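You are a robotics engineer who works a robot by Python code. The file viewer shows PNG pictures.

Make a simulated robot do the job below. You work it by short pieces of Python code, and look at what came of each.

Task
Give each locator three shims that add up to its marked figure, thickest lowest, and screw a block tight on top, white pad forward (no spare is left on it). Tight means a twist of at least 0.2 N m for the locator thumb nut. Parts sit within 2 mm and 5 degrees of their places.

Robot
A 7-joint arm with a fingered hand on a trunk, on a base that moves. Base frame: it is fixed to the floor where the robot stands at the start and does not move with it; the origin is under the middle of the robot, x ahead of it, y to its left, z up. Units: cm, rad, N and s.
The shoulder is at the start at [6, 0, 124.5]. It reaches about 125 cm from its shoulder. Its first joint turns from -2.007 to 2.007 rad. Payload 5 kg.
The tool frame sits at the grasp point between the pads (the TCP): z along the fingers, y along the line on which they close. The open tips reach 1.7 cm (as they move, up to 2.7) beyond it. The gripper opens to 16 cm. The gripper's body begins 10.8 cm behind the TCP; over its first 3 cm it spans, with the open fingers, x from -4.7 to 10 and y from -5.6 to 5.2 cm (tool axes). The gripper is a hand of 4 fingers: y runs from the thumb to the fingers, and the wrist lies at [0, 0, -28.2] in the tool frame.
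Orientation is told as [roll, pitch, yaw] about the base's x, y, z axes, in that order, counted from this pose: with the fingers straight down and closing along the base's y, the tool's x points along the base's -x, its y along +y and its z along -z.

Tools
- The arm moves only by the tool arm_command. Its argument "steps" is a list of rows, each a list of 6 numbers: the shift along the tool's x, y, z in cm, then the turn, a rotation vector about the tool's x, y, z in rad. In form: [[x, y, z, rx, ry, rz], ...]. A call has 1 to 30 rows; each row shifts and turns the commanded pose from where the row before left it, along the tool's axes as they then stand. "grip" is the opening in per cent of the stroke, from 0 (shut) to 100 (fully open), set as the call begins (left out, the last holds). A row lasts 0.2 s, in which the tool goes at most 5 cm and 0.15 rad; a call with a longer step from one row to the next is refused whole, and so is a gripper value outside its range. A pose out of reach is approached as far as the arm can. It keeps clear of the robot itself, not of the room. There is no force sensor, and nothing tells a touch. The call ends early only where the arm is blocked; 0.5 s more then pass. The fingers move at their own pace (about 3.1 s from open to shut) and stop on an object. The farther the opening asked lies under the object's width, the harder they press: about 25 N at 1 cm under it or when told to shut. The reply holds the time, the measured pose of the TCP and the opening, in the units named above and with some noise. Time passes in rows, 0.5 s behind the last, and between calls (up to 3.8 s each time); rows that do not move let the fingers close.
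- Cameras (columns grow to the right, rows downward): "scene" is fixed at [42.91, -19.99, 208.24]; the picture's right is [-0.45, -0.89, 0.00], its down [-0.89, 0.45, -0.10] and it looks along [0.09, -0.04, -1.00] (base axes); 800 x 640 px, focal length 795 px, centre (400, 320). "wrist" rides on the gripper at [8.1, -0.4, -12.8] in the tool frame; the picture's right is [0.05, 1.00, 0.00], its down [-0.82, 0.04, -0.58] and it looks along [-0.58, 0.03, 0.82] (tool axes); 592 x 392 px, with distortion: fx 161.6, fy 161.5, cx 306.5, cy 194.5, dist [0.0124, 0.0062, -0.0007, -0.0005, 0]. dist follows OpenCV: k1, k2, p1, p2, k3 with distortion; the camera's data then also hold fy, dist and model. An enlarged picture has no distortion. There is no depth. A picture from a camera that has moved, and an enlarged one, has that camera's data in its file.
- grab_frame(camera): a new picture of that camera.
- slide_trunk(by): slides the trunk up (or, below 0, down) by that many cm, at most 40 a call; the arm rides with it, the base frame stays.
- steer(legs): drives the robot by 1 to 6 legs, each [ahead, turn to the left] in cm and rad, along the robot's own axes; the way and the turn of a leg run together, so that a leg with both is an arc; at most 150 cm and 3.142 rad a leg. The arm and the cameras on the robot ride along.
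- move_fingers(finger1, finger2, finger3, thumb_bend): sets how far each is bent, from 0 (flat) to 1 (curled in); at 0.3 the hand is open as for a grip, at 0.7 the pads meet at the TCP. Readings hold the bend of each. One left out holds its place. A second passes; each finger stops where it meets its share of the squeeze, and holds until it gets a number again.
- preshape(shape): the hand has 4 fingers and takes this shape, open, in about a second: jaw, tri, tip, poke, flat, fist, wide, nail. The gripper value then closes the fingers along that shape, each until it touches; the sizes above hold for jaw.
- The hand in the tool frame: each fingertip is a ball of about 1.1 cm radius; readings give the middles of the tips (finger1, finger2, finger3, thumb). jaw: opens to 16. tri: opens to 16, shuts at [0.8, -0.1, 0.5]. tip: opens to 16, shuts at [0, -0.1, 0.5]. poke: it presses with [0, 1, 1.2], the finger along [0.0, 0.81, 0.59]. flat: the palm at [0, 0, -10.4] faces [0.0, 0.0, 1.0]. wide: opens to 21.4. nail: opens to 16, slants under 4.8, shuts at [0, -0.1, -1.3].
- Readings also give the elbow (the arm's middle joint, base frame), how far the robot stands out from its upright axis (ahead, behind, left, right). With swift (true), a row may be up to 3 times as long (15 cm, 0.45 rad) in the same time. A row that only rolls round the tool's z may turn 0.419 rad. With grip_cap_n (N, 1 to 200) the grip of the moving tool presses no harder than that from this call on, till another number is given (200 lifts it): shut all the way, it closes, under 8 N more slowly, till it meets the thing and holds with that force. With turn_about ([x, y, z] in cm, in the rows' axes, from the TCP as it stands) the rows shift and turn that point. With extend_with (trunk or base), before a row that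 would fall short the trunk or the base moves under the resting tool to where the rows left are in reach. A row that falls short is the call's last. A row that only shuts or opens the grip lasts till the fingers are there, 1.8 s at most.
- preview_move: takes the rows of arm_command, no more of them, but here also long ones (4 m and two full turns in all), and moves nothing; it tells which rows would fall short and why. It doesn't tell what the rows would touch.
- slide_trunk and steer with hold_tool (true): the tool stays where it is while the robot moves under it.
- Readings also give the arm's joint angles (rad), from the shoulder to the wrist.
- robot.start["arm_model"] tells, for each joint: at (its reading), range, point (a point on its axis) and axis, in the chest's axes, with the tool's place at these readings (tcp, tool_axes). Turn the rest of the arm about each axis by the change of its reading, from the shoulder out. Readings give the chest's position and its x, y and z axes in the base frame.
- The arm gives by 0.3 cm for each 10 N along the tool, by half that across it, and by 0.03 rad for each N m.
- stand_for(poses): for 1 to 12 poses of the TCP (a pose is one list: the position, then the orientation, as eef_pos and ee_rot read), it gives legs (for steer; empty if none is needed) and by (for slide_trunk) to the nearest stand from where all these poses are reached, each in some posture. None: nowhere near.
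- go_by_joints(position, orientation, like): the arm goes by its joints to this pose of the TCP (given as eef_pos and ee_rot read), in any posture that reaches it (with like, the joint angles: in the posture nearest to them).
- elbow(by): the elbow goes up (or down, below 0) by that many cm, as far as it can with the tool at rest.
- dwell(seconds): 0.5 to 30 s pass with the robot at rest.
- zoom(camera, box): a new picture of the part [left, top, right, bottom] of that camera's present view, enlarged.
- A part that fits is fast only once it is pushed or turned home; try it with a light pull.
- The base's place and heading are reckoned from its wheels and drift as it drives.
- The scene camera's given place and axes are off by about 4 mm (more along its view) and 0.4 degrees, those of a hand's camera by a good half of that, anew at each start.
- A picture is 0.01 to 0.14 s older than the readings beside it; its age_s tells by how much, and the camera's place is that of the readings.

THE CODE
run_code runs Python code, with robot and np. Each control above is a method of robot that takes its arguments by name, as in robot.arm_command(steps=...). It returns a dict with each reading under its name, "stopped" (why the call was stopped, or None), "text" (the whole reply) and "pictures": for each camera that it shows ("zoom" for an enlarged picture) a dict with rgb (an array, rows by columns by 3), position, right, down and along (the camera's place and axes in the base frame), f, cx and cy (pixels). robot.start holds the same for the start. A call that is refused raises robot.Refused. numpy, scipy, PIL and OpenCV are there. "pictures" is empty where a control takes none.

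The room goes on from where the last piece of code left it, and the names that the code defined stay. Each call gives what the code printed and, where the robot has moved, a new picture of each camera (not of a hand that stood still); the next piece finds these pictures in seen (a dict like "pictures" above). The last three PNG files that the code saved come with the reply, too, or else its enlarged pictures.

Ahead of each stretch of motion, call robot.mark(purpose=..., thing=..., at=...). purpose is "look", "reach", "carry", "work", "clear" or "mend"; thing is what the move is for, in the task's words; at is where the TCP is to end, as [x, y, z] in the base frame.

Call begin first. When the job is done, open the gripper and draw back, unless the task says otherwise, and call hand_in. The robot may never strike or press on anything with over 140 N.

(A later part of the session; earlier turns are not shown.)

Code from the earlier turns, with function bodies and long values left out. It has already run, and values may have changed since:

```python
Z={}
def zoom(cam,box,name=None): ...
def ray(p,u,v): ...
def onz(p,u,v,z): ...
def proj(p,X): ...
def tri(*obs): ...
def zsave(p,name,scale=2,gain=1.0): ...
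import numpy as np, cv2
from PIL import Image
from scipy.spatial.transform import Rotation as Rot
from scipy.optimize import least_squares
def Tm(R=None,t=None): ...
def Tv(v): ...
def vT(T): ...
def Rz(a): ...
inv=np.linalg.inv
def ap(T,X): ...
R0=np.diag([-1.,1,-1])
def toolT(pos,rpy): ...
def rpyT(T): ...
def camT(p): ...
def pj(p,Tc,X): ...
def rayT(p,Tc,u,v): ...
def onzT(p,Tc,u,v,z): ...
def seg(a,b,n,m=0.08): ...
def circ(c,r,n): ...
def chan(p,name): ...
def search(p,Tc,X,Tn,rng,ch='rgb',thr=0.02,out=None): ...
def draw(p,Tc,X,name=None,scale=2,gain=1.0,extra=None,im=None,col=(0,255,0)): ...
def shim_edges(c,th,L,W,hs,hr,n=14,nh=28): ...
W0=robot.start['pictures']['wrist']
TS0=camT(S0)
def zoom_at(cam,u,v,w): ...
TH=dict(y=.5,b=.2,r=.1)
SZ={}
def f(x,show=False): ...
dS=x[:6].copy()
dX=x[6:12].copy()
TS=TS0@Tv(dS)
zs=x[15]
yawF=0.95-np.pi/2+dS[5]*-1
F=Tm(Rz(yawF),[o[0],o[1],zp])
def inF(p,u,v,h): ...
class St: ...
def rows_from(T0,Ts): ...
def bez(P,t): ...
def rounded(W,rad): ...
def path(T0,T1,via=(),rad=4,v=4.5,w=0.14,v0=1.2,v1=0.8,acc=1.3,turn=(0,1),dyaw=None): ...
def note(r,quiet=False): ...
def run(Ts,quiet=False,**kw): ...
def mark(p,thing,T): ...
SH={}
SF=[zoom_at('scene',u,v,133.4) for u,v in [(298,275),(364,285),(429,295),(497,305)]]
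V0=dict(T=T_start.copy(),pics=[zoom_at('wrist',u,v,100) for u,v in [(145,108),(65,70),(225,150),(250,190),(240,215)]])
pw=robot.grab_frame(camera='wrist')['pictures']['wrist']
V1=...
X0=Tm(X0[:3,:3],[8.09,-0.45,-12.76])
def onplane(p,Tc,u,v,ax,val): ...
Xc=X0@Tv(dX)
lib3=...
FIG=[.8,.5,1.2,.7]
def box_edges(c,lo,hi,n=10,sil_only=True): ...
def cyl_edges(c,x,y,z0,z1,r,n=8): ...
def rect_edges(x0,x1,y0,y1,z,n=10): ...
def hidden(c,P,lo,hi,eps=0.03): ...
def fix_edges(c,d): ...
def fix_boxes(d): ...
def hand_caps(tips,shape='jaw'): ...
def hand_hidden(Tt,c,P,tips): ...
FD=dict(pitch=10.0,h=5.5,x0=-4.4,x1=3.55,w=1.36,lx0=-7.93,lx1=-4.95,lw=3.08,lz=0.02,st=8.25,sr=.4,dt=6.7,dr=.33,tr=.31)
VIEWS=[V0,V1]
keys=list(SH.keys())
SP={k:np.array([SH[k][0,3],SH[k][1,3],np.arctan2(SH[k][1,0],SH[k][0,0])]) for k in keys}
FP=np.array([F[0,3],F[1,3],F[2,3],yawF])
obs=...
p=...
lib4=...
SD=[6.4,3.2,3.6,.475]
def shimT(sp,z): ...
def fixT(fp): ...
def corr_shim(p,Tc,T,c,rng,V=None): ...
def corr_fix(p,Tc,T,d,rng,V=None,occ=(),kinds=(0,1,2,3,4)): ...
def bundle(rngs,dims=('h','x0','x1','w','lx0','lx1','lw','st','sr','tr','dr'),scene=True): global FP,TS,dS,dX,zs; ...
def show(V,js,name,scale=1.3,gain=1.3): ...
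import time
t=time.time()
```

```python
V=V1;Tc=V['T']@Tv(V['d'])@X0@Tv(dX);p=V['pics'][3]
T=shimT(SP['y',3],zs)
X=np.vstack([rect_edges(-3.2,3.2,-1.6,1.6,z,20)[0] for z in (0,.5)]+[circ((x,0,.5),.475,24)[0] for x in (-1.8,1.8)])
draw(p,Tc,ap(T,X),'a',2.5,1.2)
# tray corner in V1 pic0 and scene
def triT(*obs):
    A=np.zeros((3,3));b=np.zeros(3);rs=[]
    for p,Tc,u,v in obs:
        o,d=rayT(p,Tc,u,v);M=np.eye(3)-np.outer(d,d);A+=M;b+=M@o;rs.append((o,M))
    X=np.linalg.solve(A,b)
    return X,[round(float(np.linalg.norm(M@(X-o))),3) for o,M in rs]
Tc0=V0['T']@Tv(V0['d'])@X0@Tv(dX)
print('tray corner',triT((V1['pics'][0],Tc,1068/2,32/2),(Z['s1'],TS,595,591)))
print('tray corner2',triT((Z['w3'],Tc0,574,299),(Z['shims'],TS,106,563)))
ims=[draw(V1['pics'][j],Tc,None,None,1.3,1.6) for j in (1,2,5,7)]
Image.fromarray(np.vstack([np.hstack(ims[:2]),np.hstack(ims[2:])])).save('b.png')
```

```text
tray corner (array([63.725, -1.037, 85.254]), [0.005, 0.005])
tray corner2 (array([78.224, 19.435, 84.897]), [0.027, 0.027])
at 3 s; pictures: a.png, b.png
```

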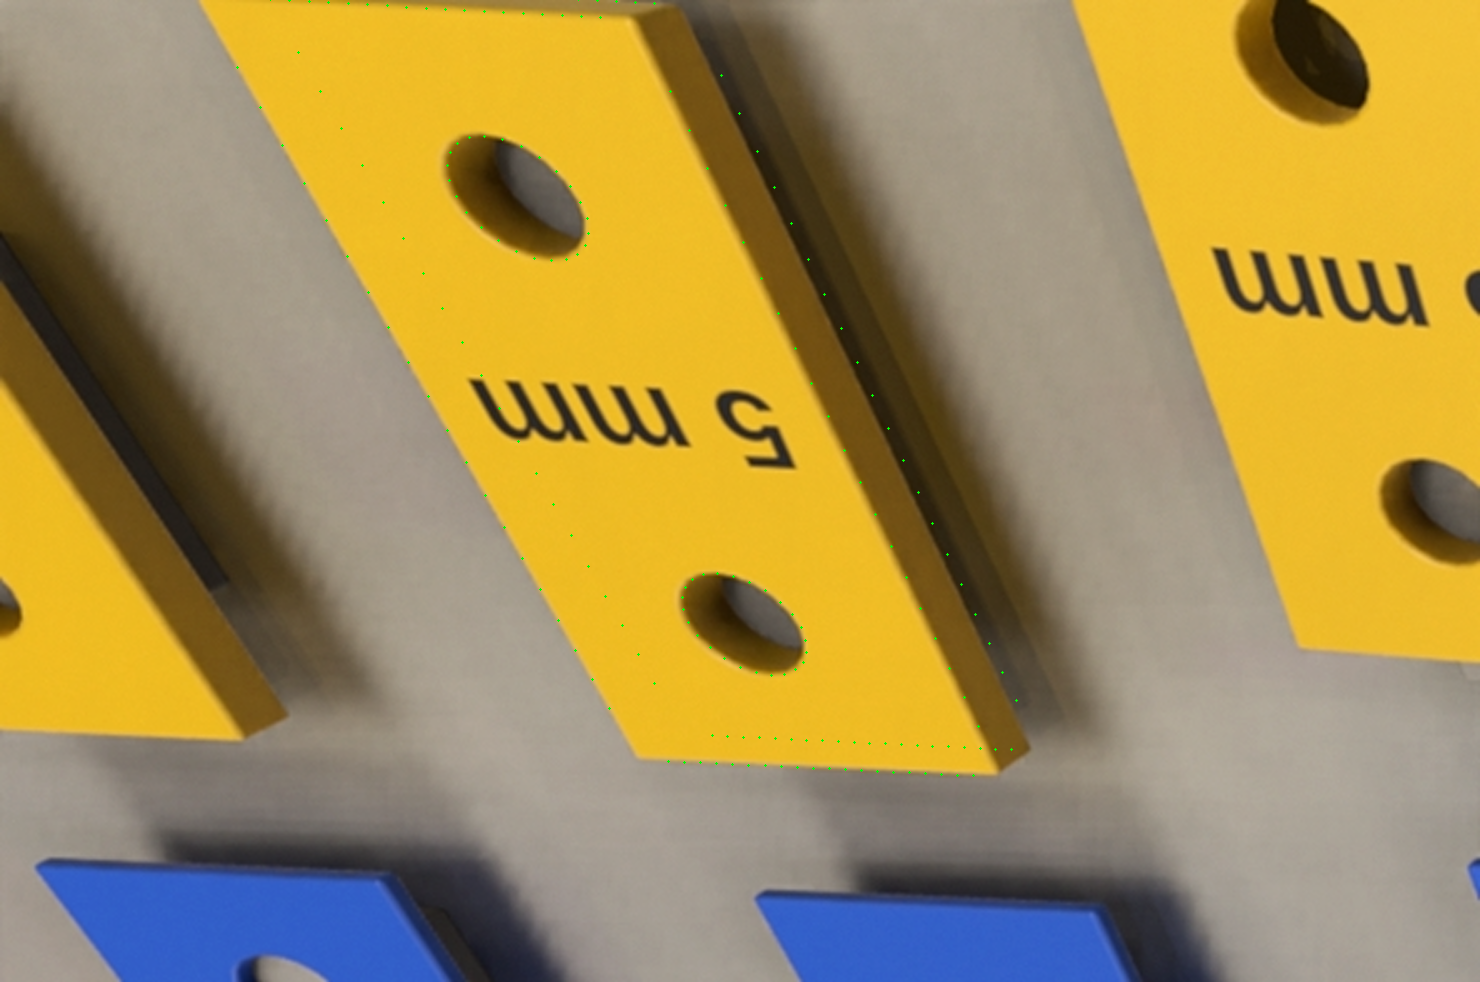

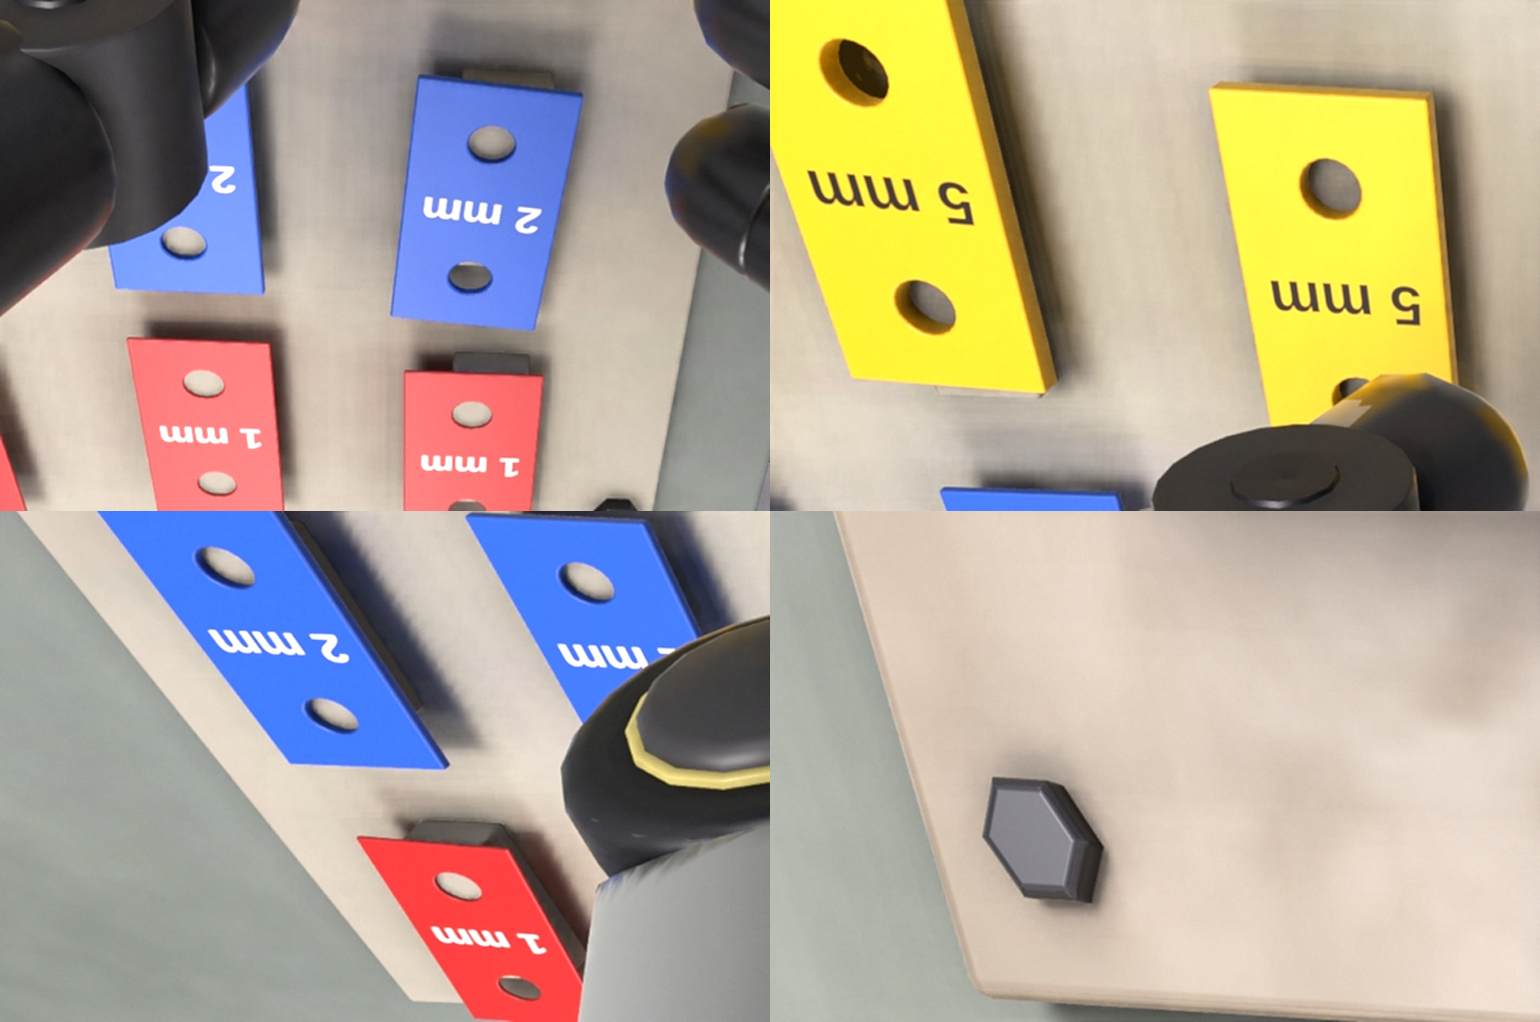

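```python
src=open('lib.py').read().replace("z=0 if vis else th","z=min(0.07,th) if vis else th").replace("p[:,2]=np.where(vis,0,th)","p[:,2]=np.where(vis,min(0.07,th),th)")
open('lib.py','w').write(src);exec(src)
SD=[6.38,3.18,3.6,.475]
FD.update(x0=-4.3,x1=3.6,sr=.39)
bundle([4,3],dims=('h','x0','x1','w','lx0','lx1','lw','st','tr'))
def tip_sil(c,t,r,a0,a1,n=16):
    d=t-c;D=np.linalg.norm(d);d=d/D;e1=np.array([0,1.,0]);e1-=d*(e1@d);e1/=np.linalg.norm(e1);e2=np.cross(e1,d)
    a=np.radians(np.linspace(a0,a1,n))[:,None];k=r/D
    return t-d*r*k+r*np.sqrt(1-k*k)*(np.cos(a)*e1+np.sin(a)*e2),-np.sin(a)*e1+np.cos(a)*e2
Xc=X0@Tv(dX)
tips=np.array([[3,3.39,.6],[0,3.39,.6],[-3,3.39,.6],[0,-3.81,.37]])
pp=zoom_at('wrist',310,183,130)
draw(pp,Xc,np.vstack([tip_sil(Xc[:3,3],t,1.3 if k==3 else 1.1,0,360,60)[0] for k,t in enumerate(tips)]),'a',2.5,1.8);
```

```text
4 7166 med 0.32 dS [ 0.037  0.052  0.346 -0.011  0.    -0.004] dX [ 0.04   0.097  0.021 -0.003  0.001  0.001] zs 86.262 FP [ 66.085 -14.853  86.456  -0.617]
3 6942 med 0.3 dS [ 0.017  0.019  0.347 -0.012  0.    -0.004] dX [ 0.042  0.106  0.029 -0.003  0.001  0.002] zs 86.267 FP [ 66.089 -14.843  86.459  -0.617]
{'pitch': 10.0, 'h': np.float64(5.535), 'x0': np.float64(-4.328), 'x1': np.float64(3.577), 'w': np.float64(1.386), 'lx0': np.float64(-7.909), 'lx1': np.float64(-4.905), 'lw': np.float64(3.101), 'lz': 0.02, 'st': np.float64(8.28), 'sr': 0.39, 'dt': 6.7, 'dr': np.float64(0.297), 'tr': np.float64(0.302)}
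[[-0.001 -0.001 -0.056  0.001 -0.001 -0.   ]
 [-0.     0.001  0.055 -0.001  0.001  0.   ]]
at 3 s; pictures: a.png
```

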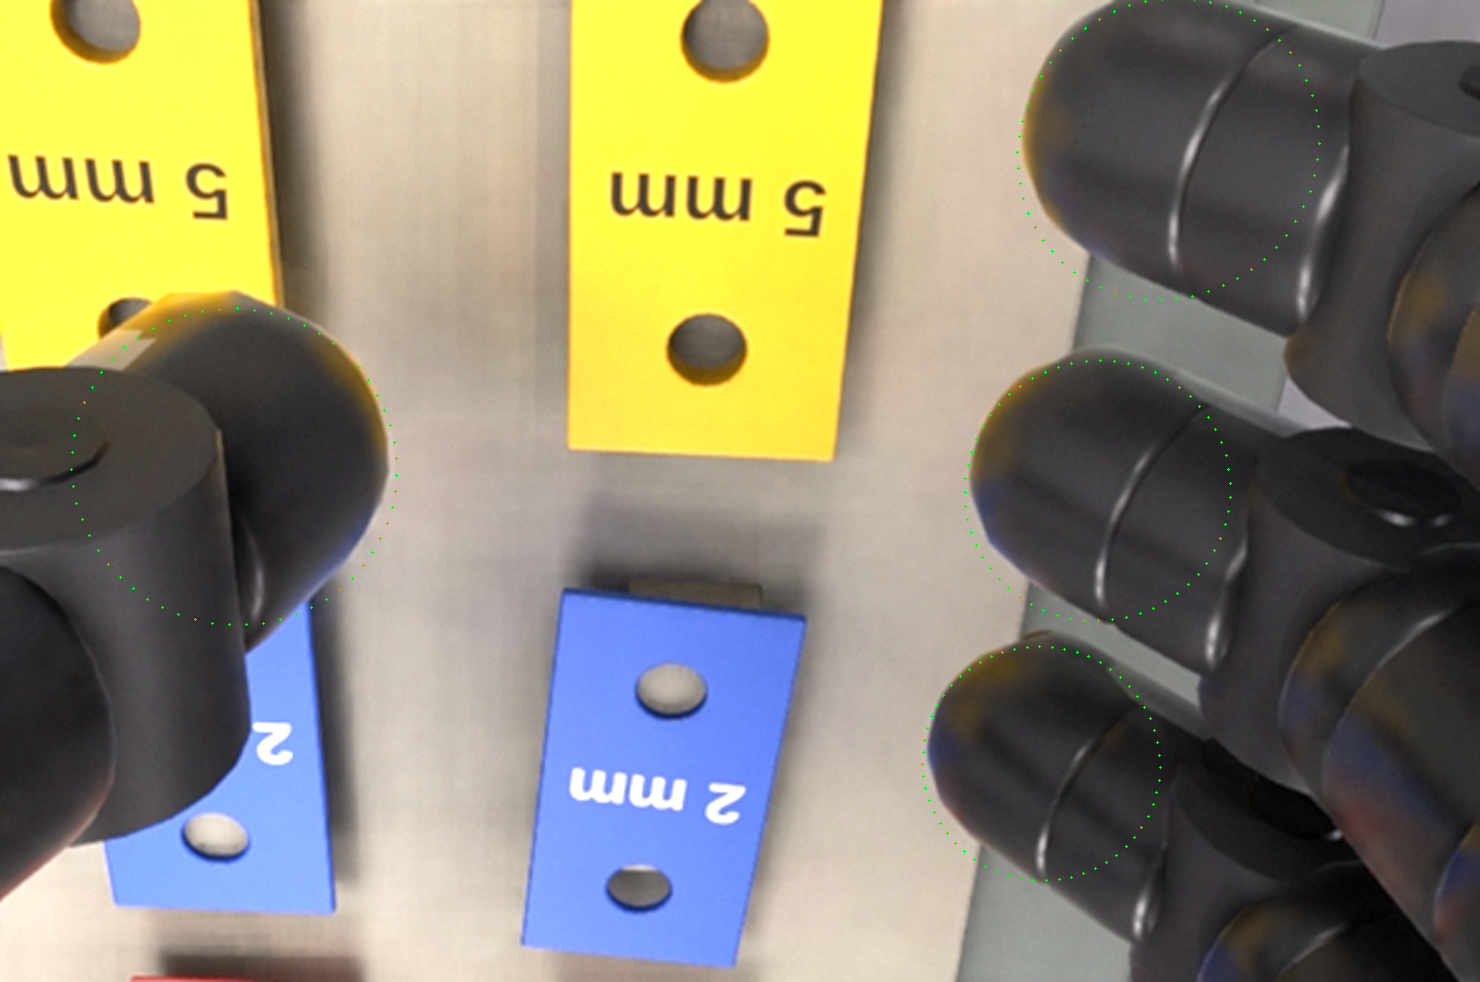

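```python
q=ap(inv(X0@Tv(dX)),[0,0,.5]);TIPDIR=q[:2]/q[2]+[0,-13/1842]
src=open('lib4.py').read().replace("(x[17:o]-x0[17:o])/.1]","(x[17:o]-x0[17:o])/.1,((lambda q:q[:2]/q[2])(ap(inv(Xc),[0,0,.5]))-TIPDIR)/.001]")
open('lib4.py','w').write(src);exec(src)
bundle([3],dims=('h','x0','x1','w','lx0','lx1','lw','st','tr'))
Ta=V1['T']@Tv(V1['d'])
print('actual',Ta[:3,3],rpyT(Ta),'cmd',St.C[:3,3],rpyT(St.C))
print(SP['y',0],zs)
```

```text
3 6939 med 0.28 dS [ 0.121  0.205  0.094 -0.01  -0.    -0.003] dX [ 0.042  0.223 -0.196 -0.003  0.001  0.002] zs 86.485 FP [ 66.066 -14.867  86.69   -0.618]
{'pitch': 10.0, 'h': np.float64(5.537), 'x0': np.float64(-4.321), 'x1': np.float64(3.583), 'w': np.float64(1.386), 'lx0': np.float64(-7.902), 'lx1': np.float64(-4.896), 'lw': np.float64(3.101), 'lz': 0.02, 'st': np.float64(8.287), 'sr': 0.39, 'dt': 6.7, 'dr': np.float64(0.297), 'tr': np.float64(0.302)}
[[ 0.003  0.007 -0.07   0.001 -0.001 -0.   ]
 [ 0.003 -0.007  0.07  -0.001  0.001  0.   ]]
actual [70.141 -0.051 93.1  ] [-0.005  0.004  0.952] cmd [70.084  0.006 93.   ] [0.    0.    0.952]
[69.965 -0.01   0.953] 86.48485370670174
at 3 s; pictures: none, as the robot has not moved
```

```python
def aim(Tgoal,Tact):
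    """command that brings the actual pose Tact (at command St.C) to Tgoal"""
    p=St.C[:3,3]+Tgoal[:3,3]-Tact[:3,3];R=Tgoal[:3,:3]@Tact[:3,:3].T@St.C[:3,:3]
    return Tm(R,p)
def getview(spots,w=100,gone=(),occ=()):
    pw=robot.grab_frame(camera='wrist')['pictures']['wrist']
    V=dict(T=camT(pw)@inv(X0),tips=St.tips.copy(),d=np.zeros(6),gone=set(gone),occ=list(occ),pw=pw,C=St.C.copy(),pics=[])
    Tc=V['T']@X0@Tv(dX)
    for s in spots:
        if len(s)==3: s=pj(pw,Tc,s)[0]
        if -20<s[0]<612 and -20<s[1]<412: V['pics'].append(zoom_at('wrist',s[0],s[1],w))
    return V
sp=SP['y',0]
G=toolT([sp[0],sp[1],87.2],[0,0,sp[2]])@Tm(t=[0,0.08,0])
T1=aim(G,Ta)
mark('reach','5 mm shim',T1)
Ts=path(St.C,T1,v=2,v0=.8,v1=.5,acc=.5);print(len(Ts))
run(Ts,grip=24)
V2=getview([(306,180),(306,215),(230,180),(140,180),(300,60),(200,70)])
print(V2['T'][:3,3],rpyT(V2['T']))
p=zoom_at('wrist',310,183,160);zsave(p,'a',2.5,1.6)
```

```text
5
t 4.2 pos [69.93, 0.05, 87.48] [-0.001, -0.004, 0.951] err [-0.017 -0.095 -0.381  0.006  0.     0.002] w 3.79 stopped None 
  tips [[3.02, 2.89, 0.55], [0.07, 2.92, 0.58], [-3.02, 2.99, 0.66], [-0.03, -3.14, 0.43]] q [0.246, 0.859, 0.318, 1.857, -0.506, 0.504, -2.107]
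[69.863  0.014 87.51 ] [ 0.    -0.002  0.953]
at 4 s; pictures: scene, wrist, a.png
```

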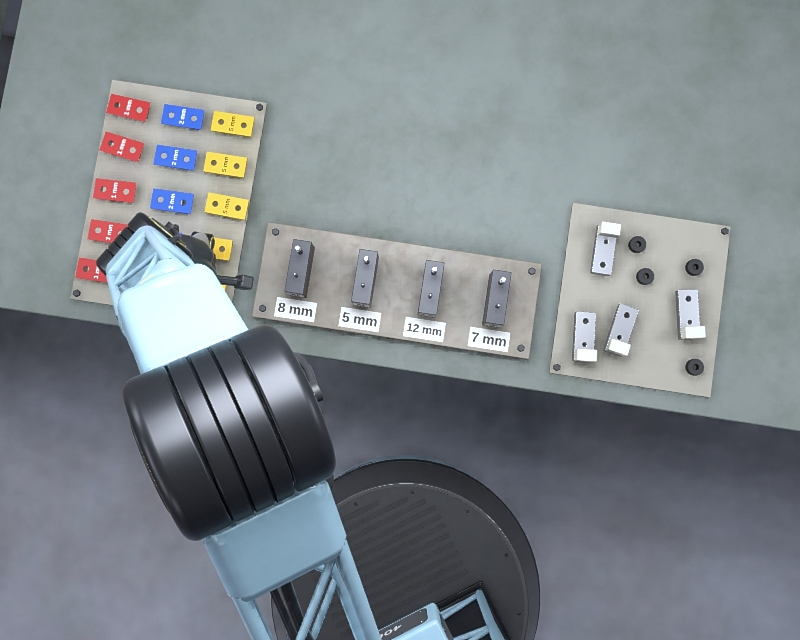

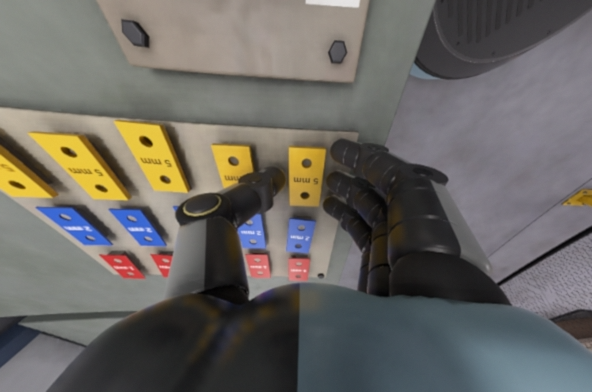

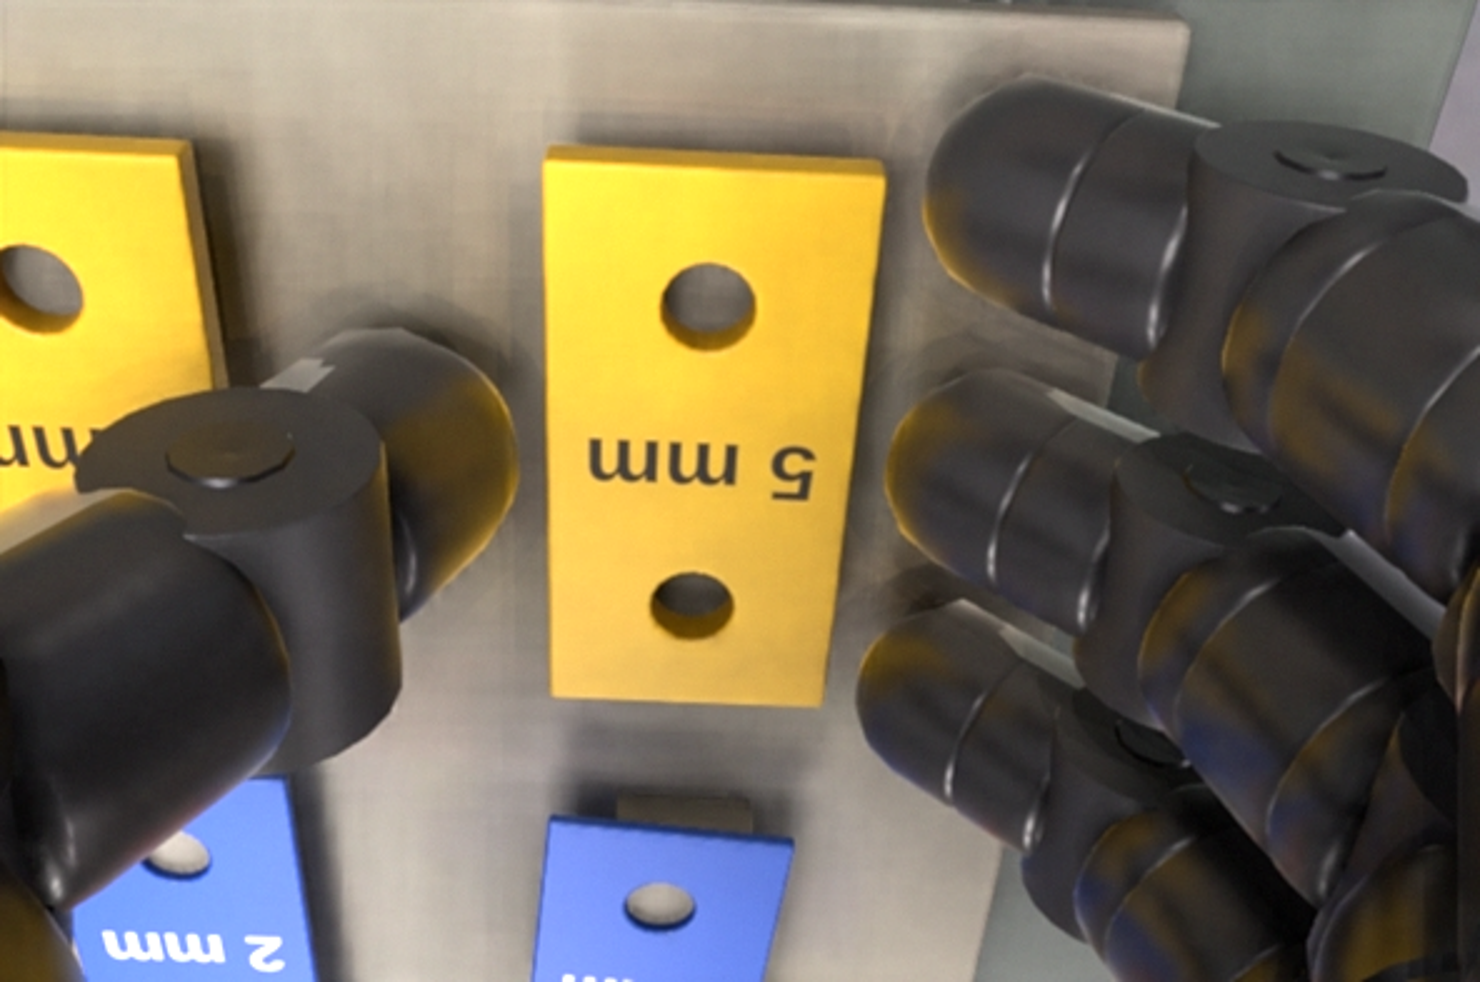

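```python
def fitview(V,rngs=(10,5,3),shims=True,fix=True,sig=(.05,.05,.05,.002,.002,.002),quiet=False):
    for rng in rngs:
        Tc=V['T']@Tv(V['d'])@X0@Tv(dX);G=[]
        for p in V['pics']:
            if shims:
              for k in keys:
                if k in V['gone']: continue
                T=shimT(SP[k],zs);c=corr_shim(p,Tc,T,k[0],rng,V)
                if c: G.append((p,ap(T,c[0]),c[1],c[2]))
            if fix:
                c=corr_fix(p,Tc,fixT(FP),FD,rng,V,V['occ'])
                if c: G.append((p,ap(fixT(FP),c[4]),c[2],c[3]))
        def f(x):
            Tc=V['T']@Tv(x)@X0@Tv(dX);res=np.concatenate([((pj(p,Tc,X)-uv)*n).sum(1) for p,X,uv,n in G]);sc=max(.7,rng/5)
            return np.r_[np.sign(res)*sc*np.sqrt(np.log1p((res/sc)**2))/2,x/np.array(sig)]
        r=least_squares(f,V['d'],x_scale='jac');V['d']=r.x
    V['A']=V['T']@Tv(V['d']);V['Tc']=V['A']@X0@Tv(dX)
    if not quiet: print('view n',len(r.fun),'med',(2*np.median(abs(r.fun))).round(2),'d',V['d'].round(4),'act',V['A'][:3,3],rpyT(V['A']).round(4))
    return V['A']
fitview(V2);Tc1=V1['T']@Tv(V1['d'])@X0@Tv(dX)
print('tray corner',triT((p,V2['Tc'],1189/2.5,18/2.5),(V1['pics'][0],Tc1,1068/2,32/2),(Z['s1'],TS,595,591)))
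print('rest b0 corner',triT((p,V2['Tc'],617/2.5,797/2.5),(V1['pics'][1],Tc1,464/1.3,68/1.3)),triT((p,V2['Tc'],750/2.5,801/2.5),(V1['pics'][1],Tc1,552/1.3,72/1.3)))
print(ap(inv(V2['A']),shimT(SP['y',0],zs)[:3,3]))
q=zoom_at('wrist',310,255,100);zsave(q,'a',2,2.2)
q2=zoom_at('wrist',90,190,100);zsave(q2,'b',2,2.2)
q3=zoom_at('wrist',350,140,100);zsave(q3,'c',2,2.2)
print(St.r['text'])
```

```text
view n 472 med 0.37 d [-0.069 -0.041  0.009 -0.001  0.001 -0.   ] act [69.936  0.046 87.502] [ 0.001 -0.001  0.954]
tray corner (array([63.742, -0.948, 85.509]), [0.021, 0.01, 0.012])
rest b0 corner (array([73.919,  4.167, 85.98 ]), [0.007, 0.007]) (array([72.523,  5.221, 85.909]), [0.013, 0.013])
[ 0.03  -0.057  1.017]
t: 4.2
eef_pos: [69.93, 0.05, 87.48]
ee_rot: [-0.001, -0.004, 0.951]
width: 3.79
shape: jaw
bend: [0.61, 0.61, 0.6, 0.61]
fingertips: [[3.02, 2.89, 0.55], [0.07, 2.92, 0.58], [-3.02, 2.99, 0.66], [-0.03, -3.14, 0.43]]
joint angles: [0.246, 0.859, 0.318, 1.857, -0.506, 0.504, -2.107]
elbow: [45.36, -8.52, 153.87]
joints allow a turn about the tool's z of: [6.283, -1.396]
trunk travel left (down, up): [-60.0, 39.0]
robot x, y, heading: [-0.1, 0.13, -0.001]
stands out: [77.6, 31.0, 35.0, 35.0]
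chest position: [-0.06, -0.0, 124.37]
chest axes: [[1.0, 0.0, 0.0004], [0.0, 1.0, 0.0], [-0.0004, 0.0, 1.0]]
at 4 s; pictures: a.png, b.png, c.png
```

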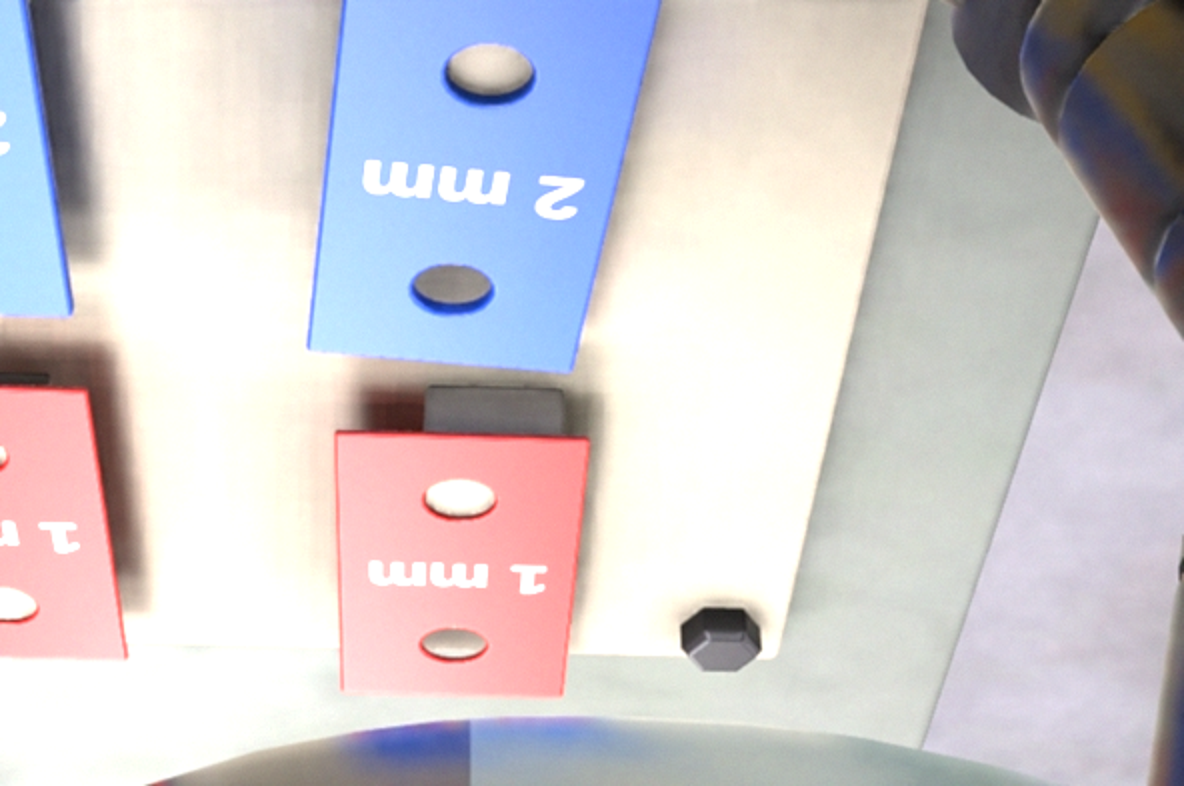

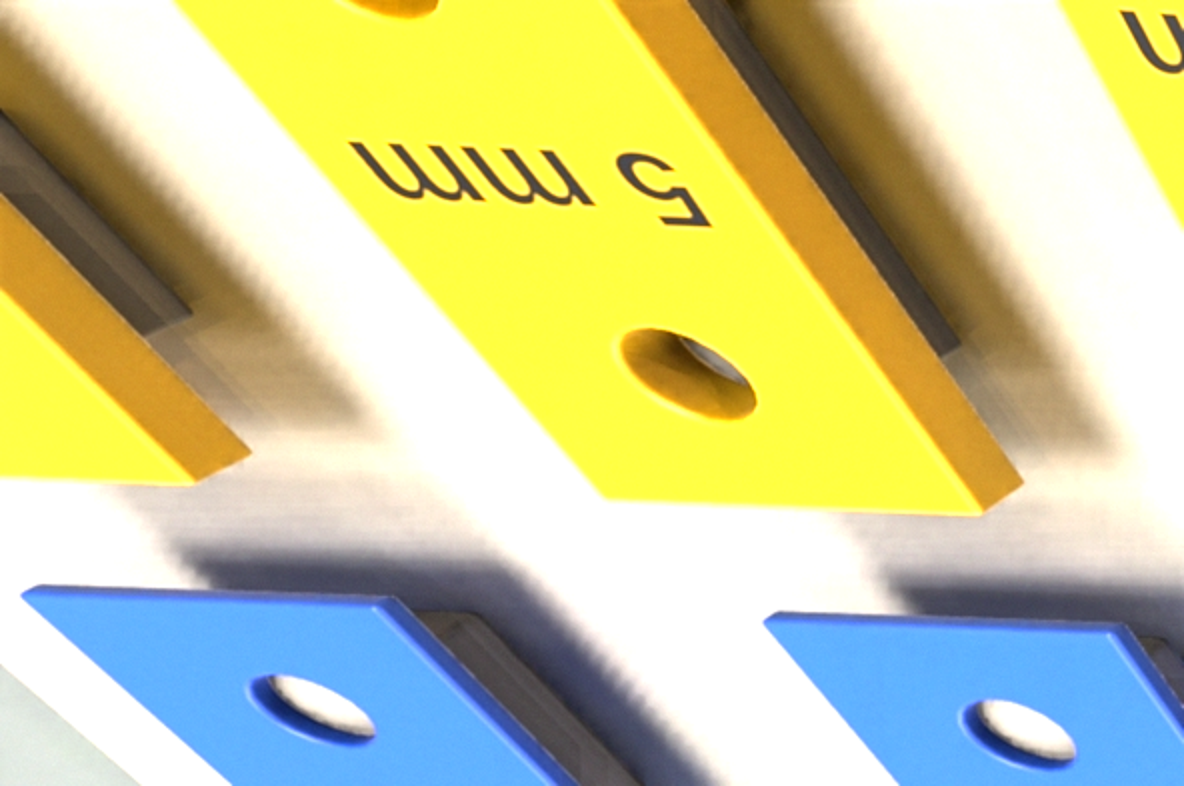

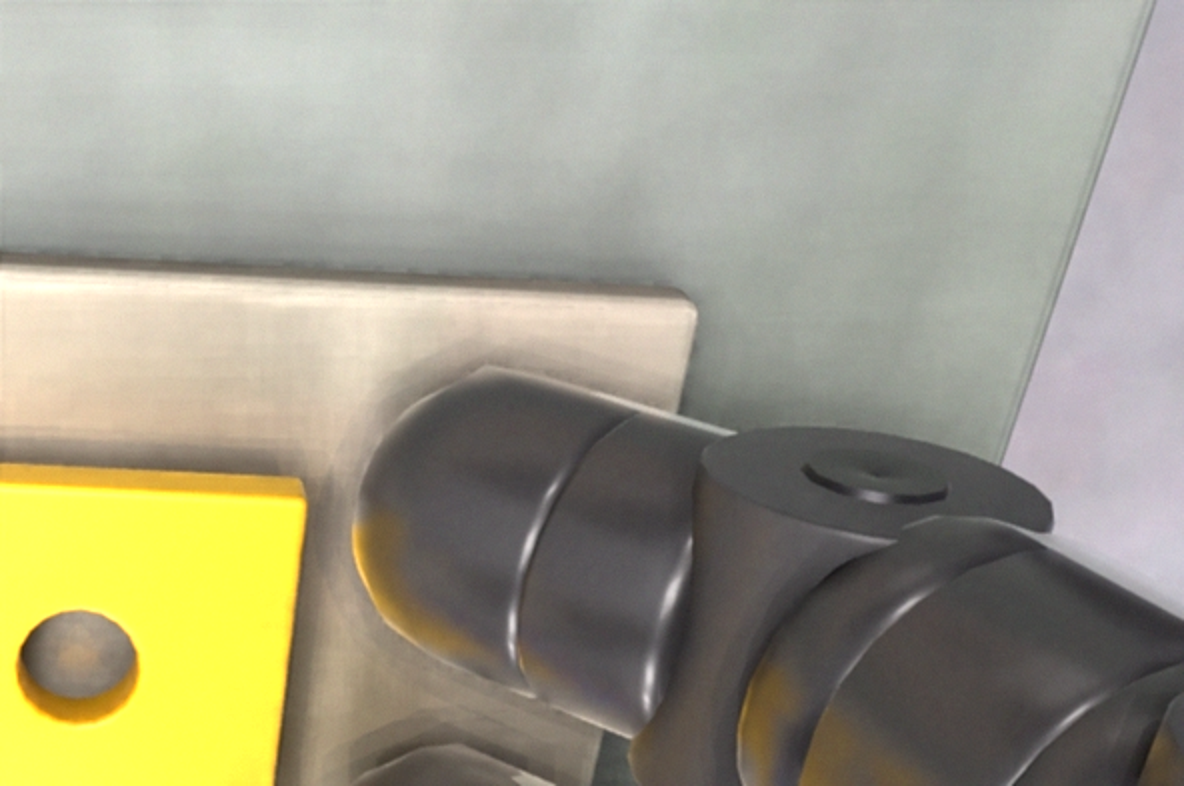

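```python
T1=Tm(t=[0,0,0.17])@St.C
mark('reach','5 mm shim',T1)
run([T1,T1,T1],grip=0,grip_cap_n=10)
def fit_held(V,c,T,rngs=(14,8,4,3),pics=None,quiet=False,sig=(1,1,1,.3,.3,.3)):
    """pose T of a held shim in the tool frame"""
    Xc=X0@Tv(dX);T0=T.copy();x=np.zeros(6)
    for rng in rngs:
        G=[(p,corr_shim(p,Xc,T0@Tv(x),c,rng,None)) for p in (pics or V['pics'])];G=[(p,g) for p,g in G if g]
        def f(x):
            T=T0@Tv(x);res=np.concatenate([((pj(p,Xc,ap(T,g[0]))-g[1])*g[2]).sum(1) for p,g in G]);sc=max(.7,rng/5)
            return np.r_[np.sign(res)*sc*np.sqrt(np.log1p((res/sc)**2))/2,x/np.array(sig)]
        r=least_squares(f,x,x_scale='jac');x=r.x
    T=T0@Tv(x)
    if not quiet: print('held n',len(r.fun),'med',(2*np.median(abs(r.fun))).round(2),'pos',T[:3,3],'rot',Rot.from_matrix(T[:3,:3]@R0.T).as_rotvec().round(4))
    return T
V3=getview([(306,178),(306,215),(230,180),(140,180),(300,60),(200,70)],gone=[('y',0)])
fitview(V3)
H=fit_held(V3,'y',inv(V3['A'])@shimT(SP['y',0],zs),pics=V3['pics'][:2])
print('world',(V3['A']@H)[:3,3],vT(inv(shimT(SP['y',0],zs))@V3['A']@H))
p=zoom_at('wrist',310,183,160);draw(p,X0@Tv(dX),ap(H,shim_edges(ap(inv(H),X0[:3,3]),.5,*SD)[0]),'a',2.5,1.6);
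```

```text
t 5.2 pos [69.97, 0.08, 87.48] [-0.001, -0.004, 0.951] err [-0.064 -0.111 -0.211  0.006  0.     0.002] w 2.84 stopped None 
  tips [[2.98, 2.35, 0.54], [0.0, 2.24, 0.58], [-3.01, 2.28, 0.59], [0.09, -2.85, 0.41]] q [0.244, 0.857, 0.316, 1.857, -0.506, 0.503, -2.105]
view n 315 med 0.34 d [-0.061 -0.04   0.008 -0.     0.001 -0.   ] act [69.966  0.076 87.502] [-0.    -0.001  0.954]
held n 154 med 0.32 pos [ 0.126 -0.198  0.917] rot [ 0.004  0.014 -0.   ]
world [70.056 -0.141 86.584] [-0.054 -0.15   0.1   -0.005  0.012  0.001]
at 5 s; pictures: scene, wrist, a.png
```

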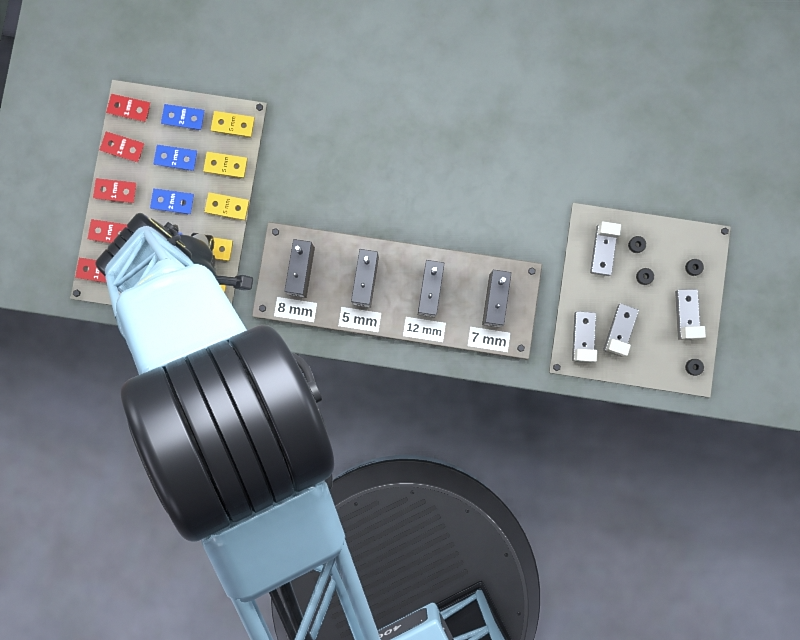

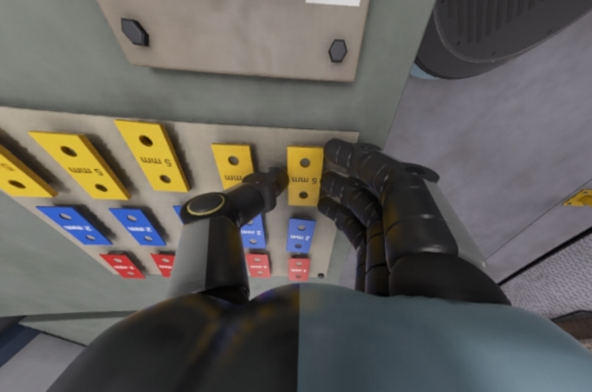

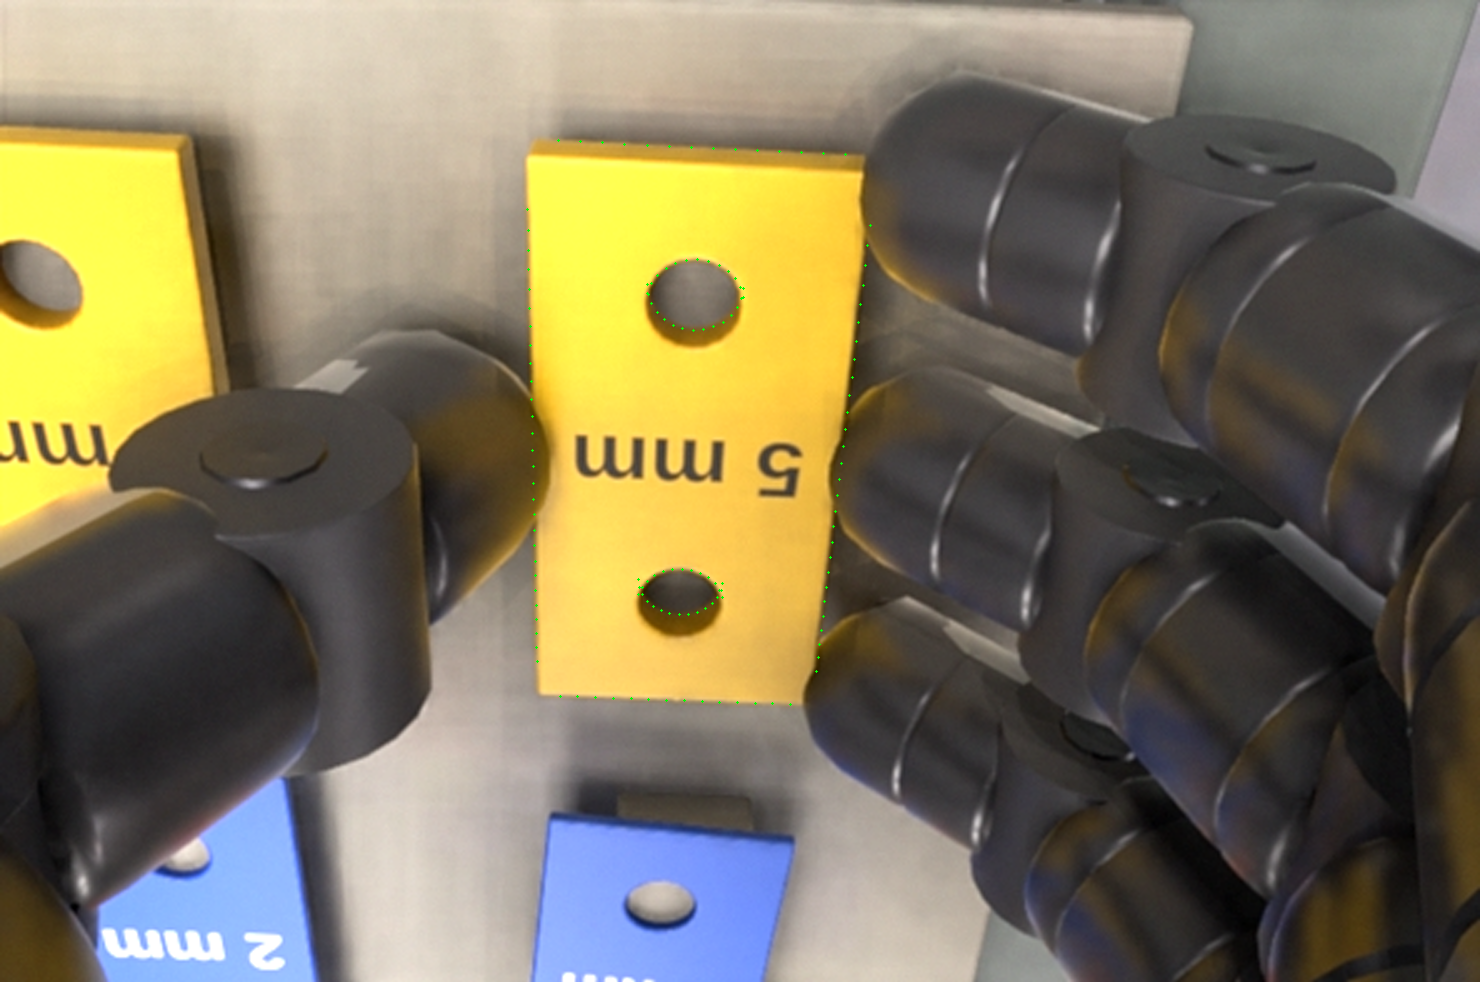

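```python
SD=[6.41,3.205,3.6,.472]
H=fit_held(V3,'y',H,pics=V3['pics'][:2],rngs=(4,3))
print('world',(V3['A']@H)[:3,3])
def seatT(i,h): return fixT(FP)@Tm(t=[0,-10.0*i,h])
BIAS=np.array([0.02,0.0,0.19])
def cmd_for(G): return Tm(G[:3,:3],G[:3,3]-BIAS)
Hn=Tm(R0,H[:3,3])
G=seatT(0,FD['st']+0.6)@inv(Hn);T1=cmd_for(G);print(T1[:3,3],rpyT(T1))
a=St.C[:3,3];b=T1[:3,3]
Ts=path(St.C,T1,via=[[a[0],a[1],99],[b[0],b[1],99]],rad=6,v0=.6,v1=.7,acc=.9,turn=(0.07,.93));print(len(Ts))
mark('carry','5 mm shim',T1)
run(Ts)
def fixspots(i):
    TF=fixT(FP);S=[(0,-10*i,8.9),(-6.2,-10*i,1),(-4,-10*i,4)]
    for j in (i-1,i+1):
        if 0<=j<4: S+=[(-6,-10*j,0.5),(-1,-10*j,6)]
    return [ap(TF,s) for s in S]
V4=getview(fixspots(0)+[(306,215)],gone=[('y',0)])
p=zoom_at('wrist',310,160,220);zsave(p,'a',2.5,1.5)
```

```text
held n 163 med 0.34 pos [ 0.117 -0.198  0.942] rot [ 0.004  0.011 -0.001]
world [70.061 -0.132 86.56 ]
[ 66.256 -14.773  96.329] [ 0.     0.    -0.618]
15
t 8.8 pos [66.19, -14.77, 96.35] [-0.004, -0.002, -0.619] err [ 0.055 -0.036 -0.021  0.004 -0.002  0.001] w 2.73 stopped None 
  tips [[2.95, 2.25, 0.71], [-0.01, 2.3, 0.73], [-3.01, 2.28, 0.59], [-0.06, -2.68, 0.4]] q [0.243, 0.656, 0.003, 1.927, -0.012, 0.559, -1.182]
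at 9 s; pictures: scene, wrist, a.png
```

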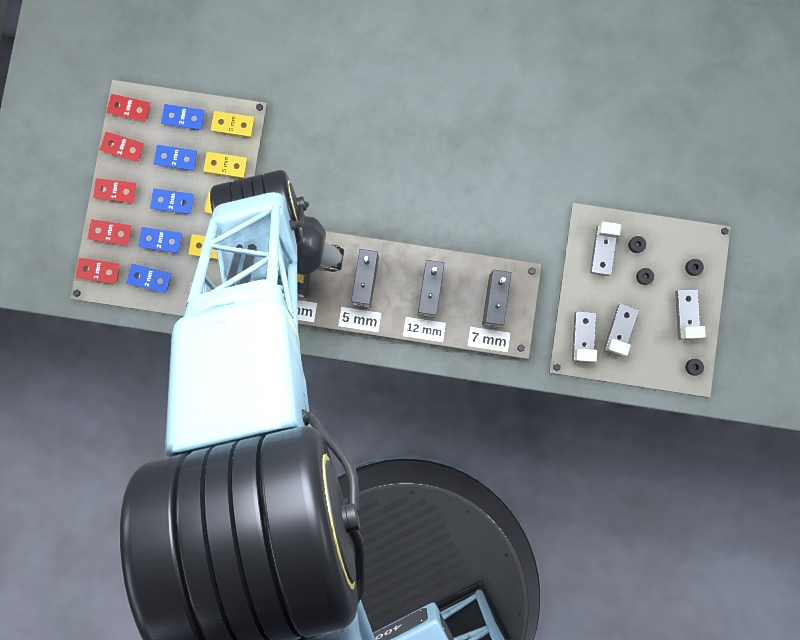

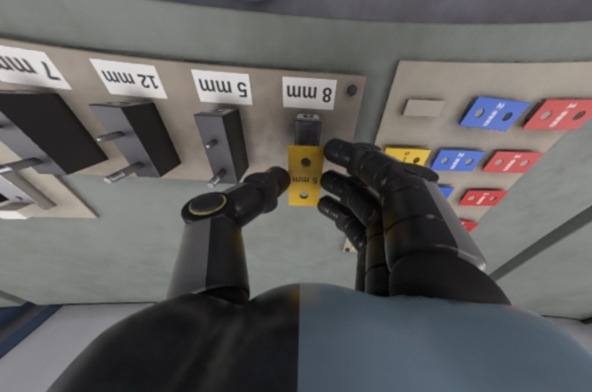

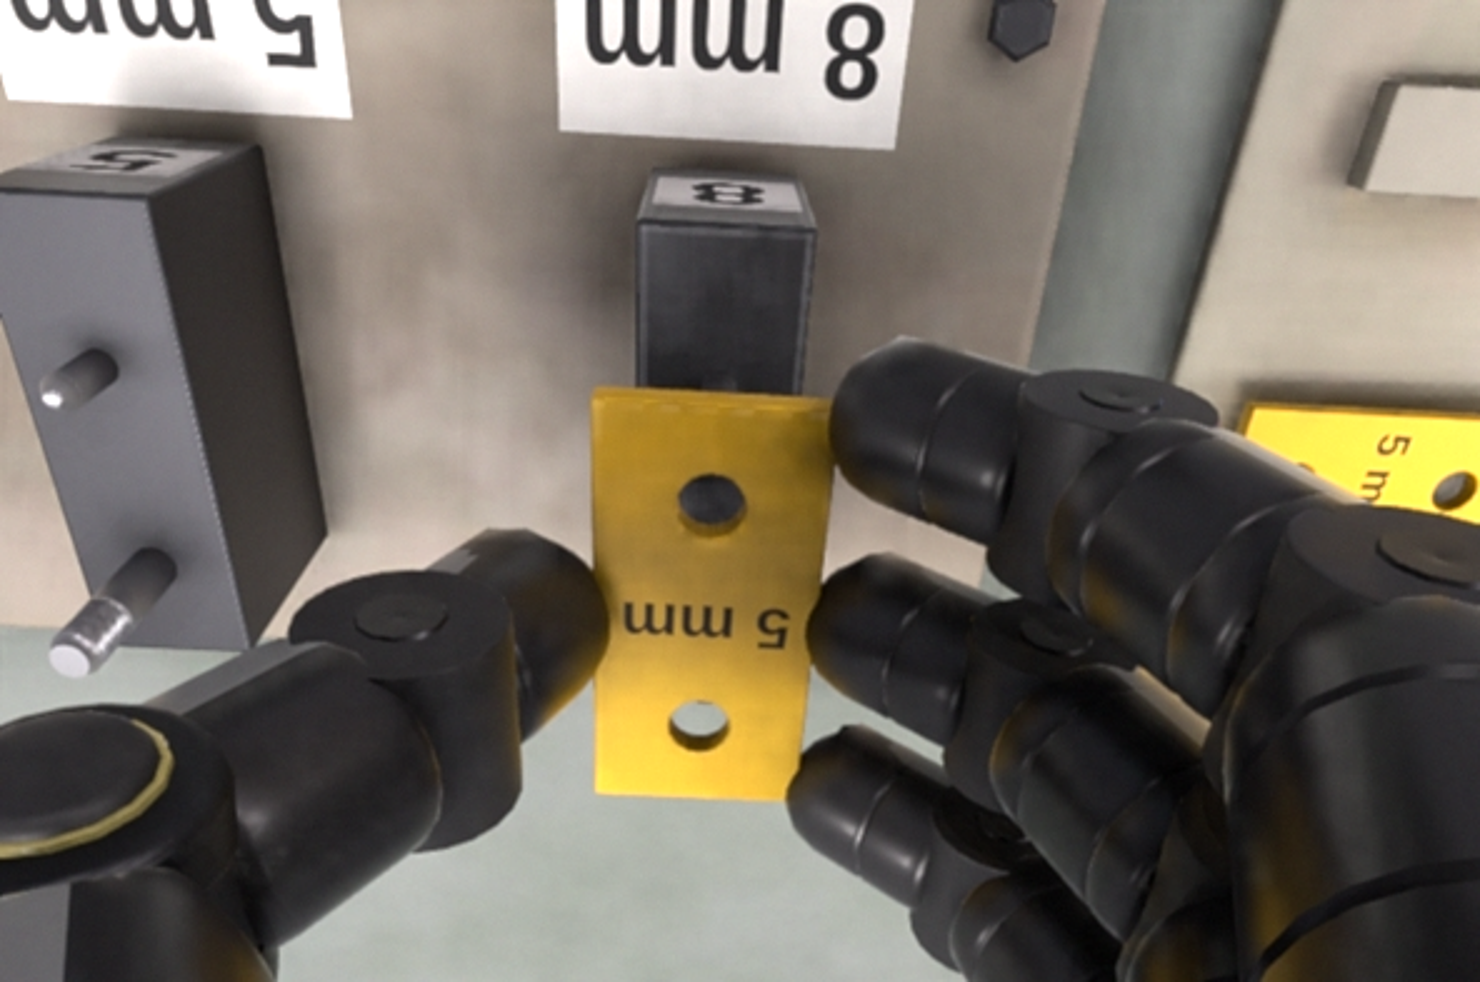

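```python
V4['pics']+=[zoom_at('wrist',u,v,100) for u,v in [(125,165),(128,85),(50,150),(50,70),(430,110),(510,130),(500,175)]]
def held_occ(V,H,th): return [((V['T']@Tv(V['d']))@H,(-3.2,-1.6,0),(3.2,1.6,th))]
V4['occ']=held_occ(V4,H,.5)
fitview(V4)
H4=fit_held(V4,'y',H,pics=[V4['pics'][0],V4['pics'][5]])
print('in fixture',vT(inv(seatT(0,0))@V4['A']@H4))
VIEWS=[V0,V1,V2,V4]
src=open('lib4.py').read().replace("SD=[6.4,3.2,3.6,.475]","SD=[6.41,3.205,3.6,.472]");open('lib4.py','w').write(src)
t=time.time();bundle([4,3],dims=('h','x0','x1','w','lx0','lx1','lw','st','tr','sr','dr'));print(time.time()-t)
show(V4,[0,1,3,4,6,7],'a',1.3,1.5)
```

```text
view n 1186 med 0.37 d [-0.15  -0.225 -0.088  0.    -0.002 -0.001] act [ 66.205 -14.909  96.425] [-0.003 -0.002 -0.619]
held n 160 med 0.15 pos [ 0.002 -0.141  1.142] rot [-0.003 -0.012  0.002]
in fixture [ 0.138 -0.098  8.594 -0.    -0.013 -0.003]
4 8917 med 0.33 dS [ 0.042  0.181  0.401 -0.01  -0.001 -0.002] dX [ 0.022  0.2    0.105 -0.003  0.001  0.003] zs 86.193 FP [ 66.161 -14.762  86.377  -0.619]
3 8664 med 0.3 dS [ 0.021  0.172  0.41  -0.01  -0.001 -0.002] dX [ 0.021  0.199  0.101 -0.004  0.001  0.003] zs 86.203 FP [ 66.162 -14.755  86.376  -0.619]
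{'pitch': 10.0, 'h': np.float64(5.552), 'x0': np.float64(-4.325), 'x1': np.float64(3.569), 'w': np.float64(1.384), 'lx0': np.float64(-7.912), 'lx1': np.float64(-4.904), 'lw': np.float64(3.102), 'lz': 0.02, 'st': np.float64(8.29), 'sr': np.float64(0.392), 'dt': 6.7, 'dr': np.float64(0.297), 'tr': np.float64(0.299)}
[[ 0.034  0.08  -0.062 -0.    -0.001 -0.   ]
 [ 0.024 -0.018  0.081 -0.     0.001  0.001]
 [-0.052 -0.045  0.034 -0.     0.     0.   ]
 [-0.012 -0.073 -0.053  0.001 -0.    -0.   ]]
68.04044651985168
at 9 s; pictures: a.png
```

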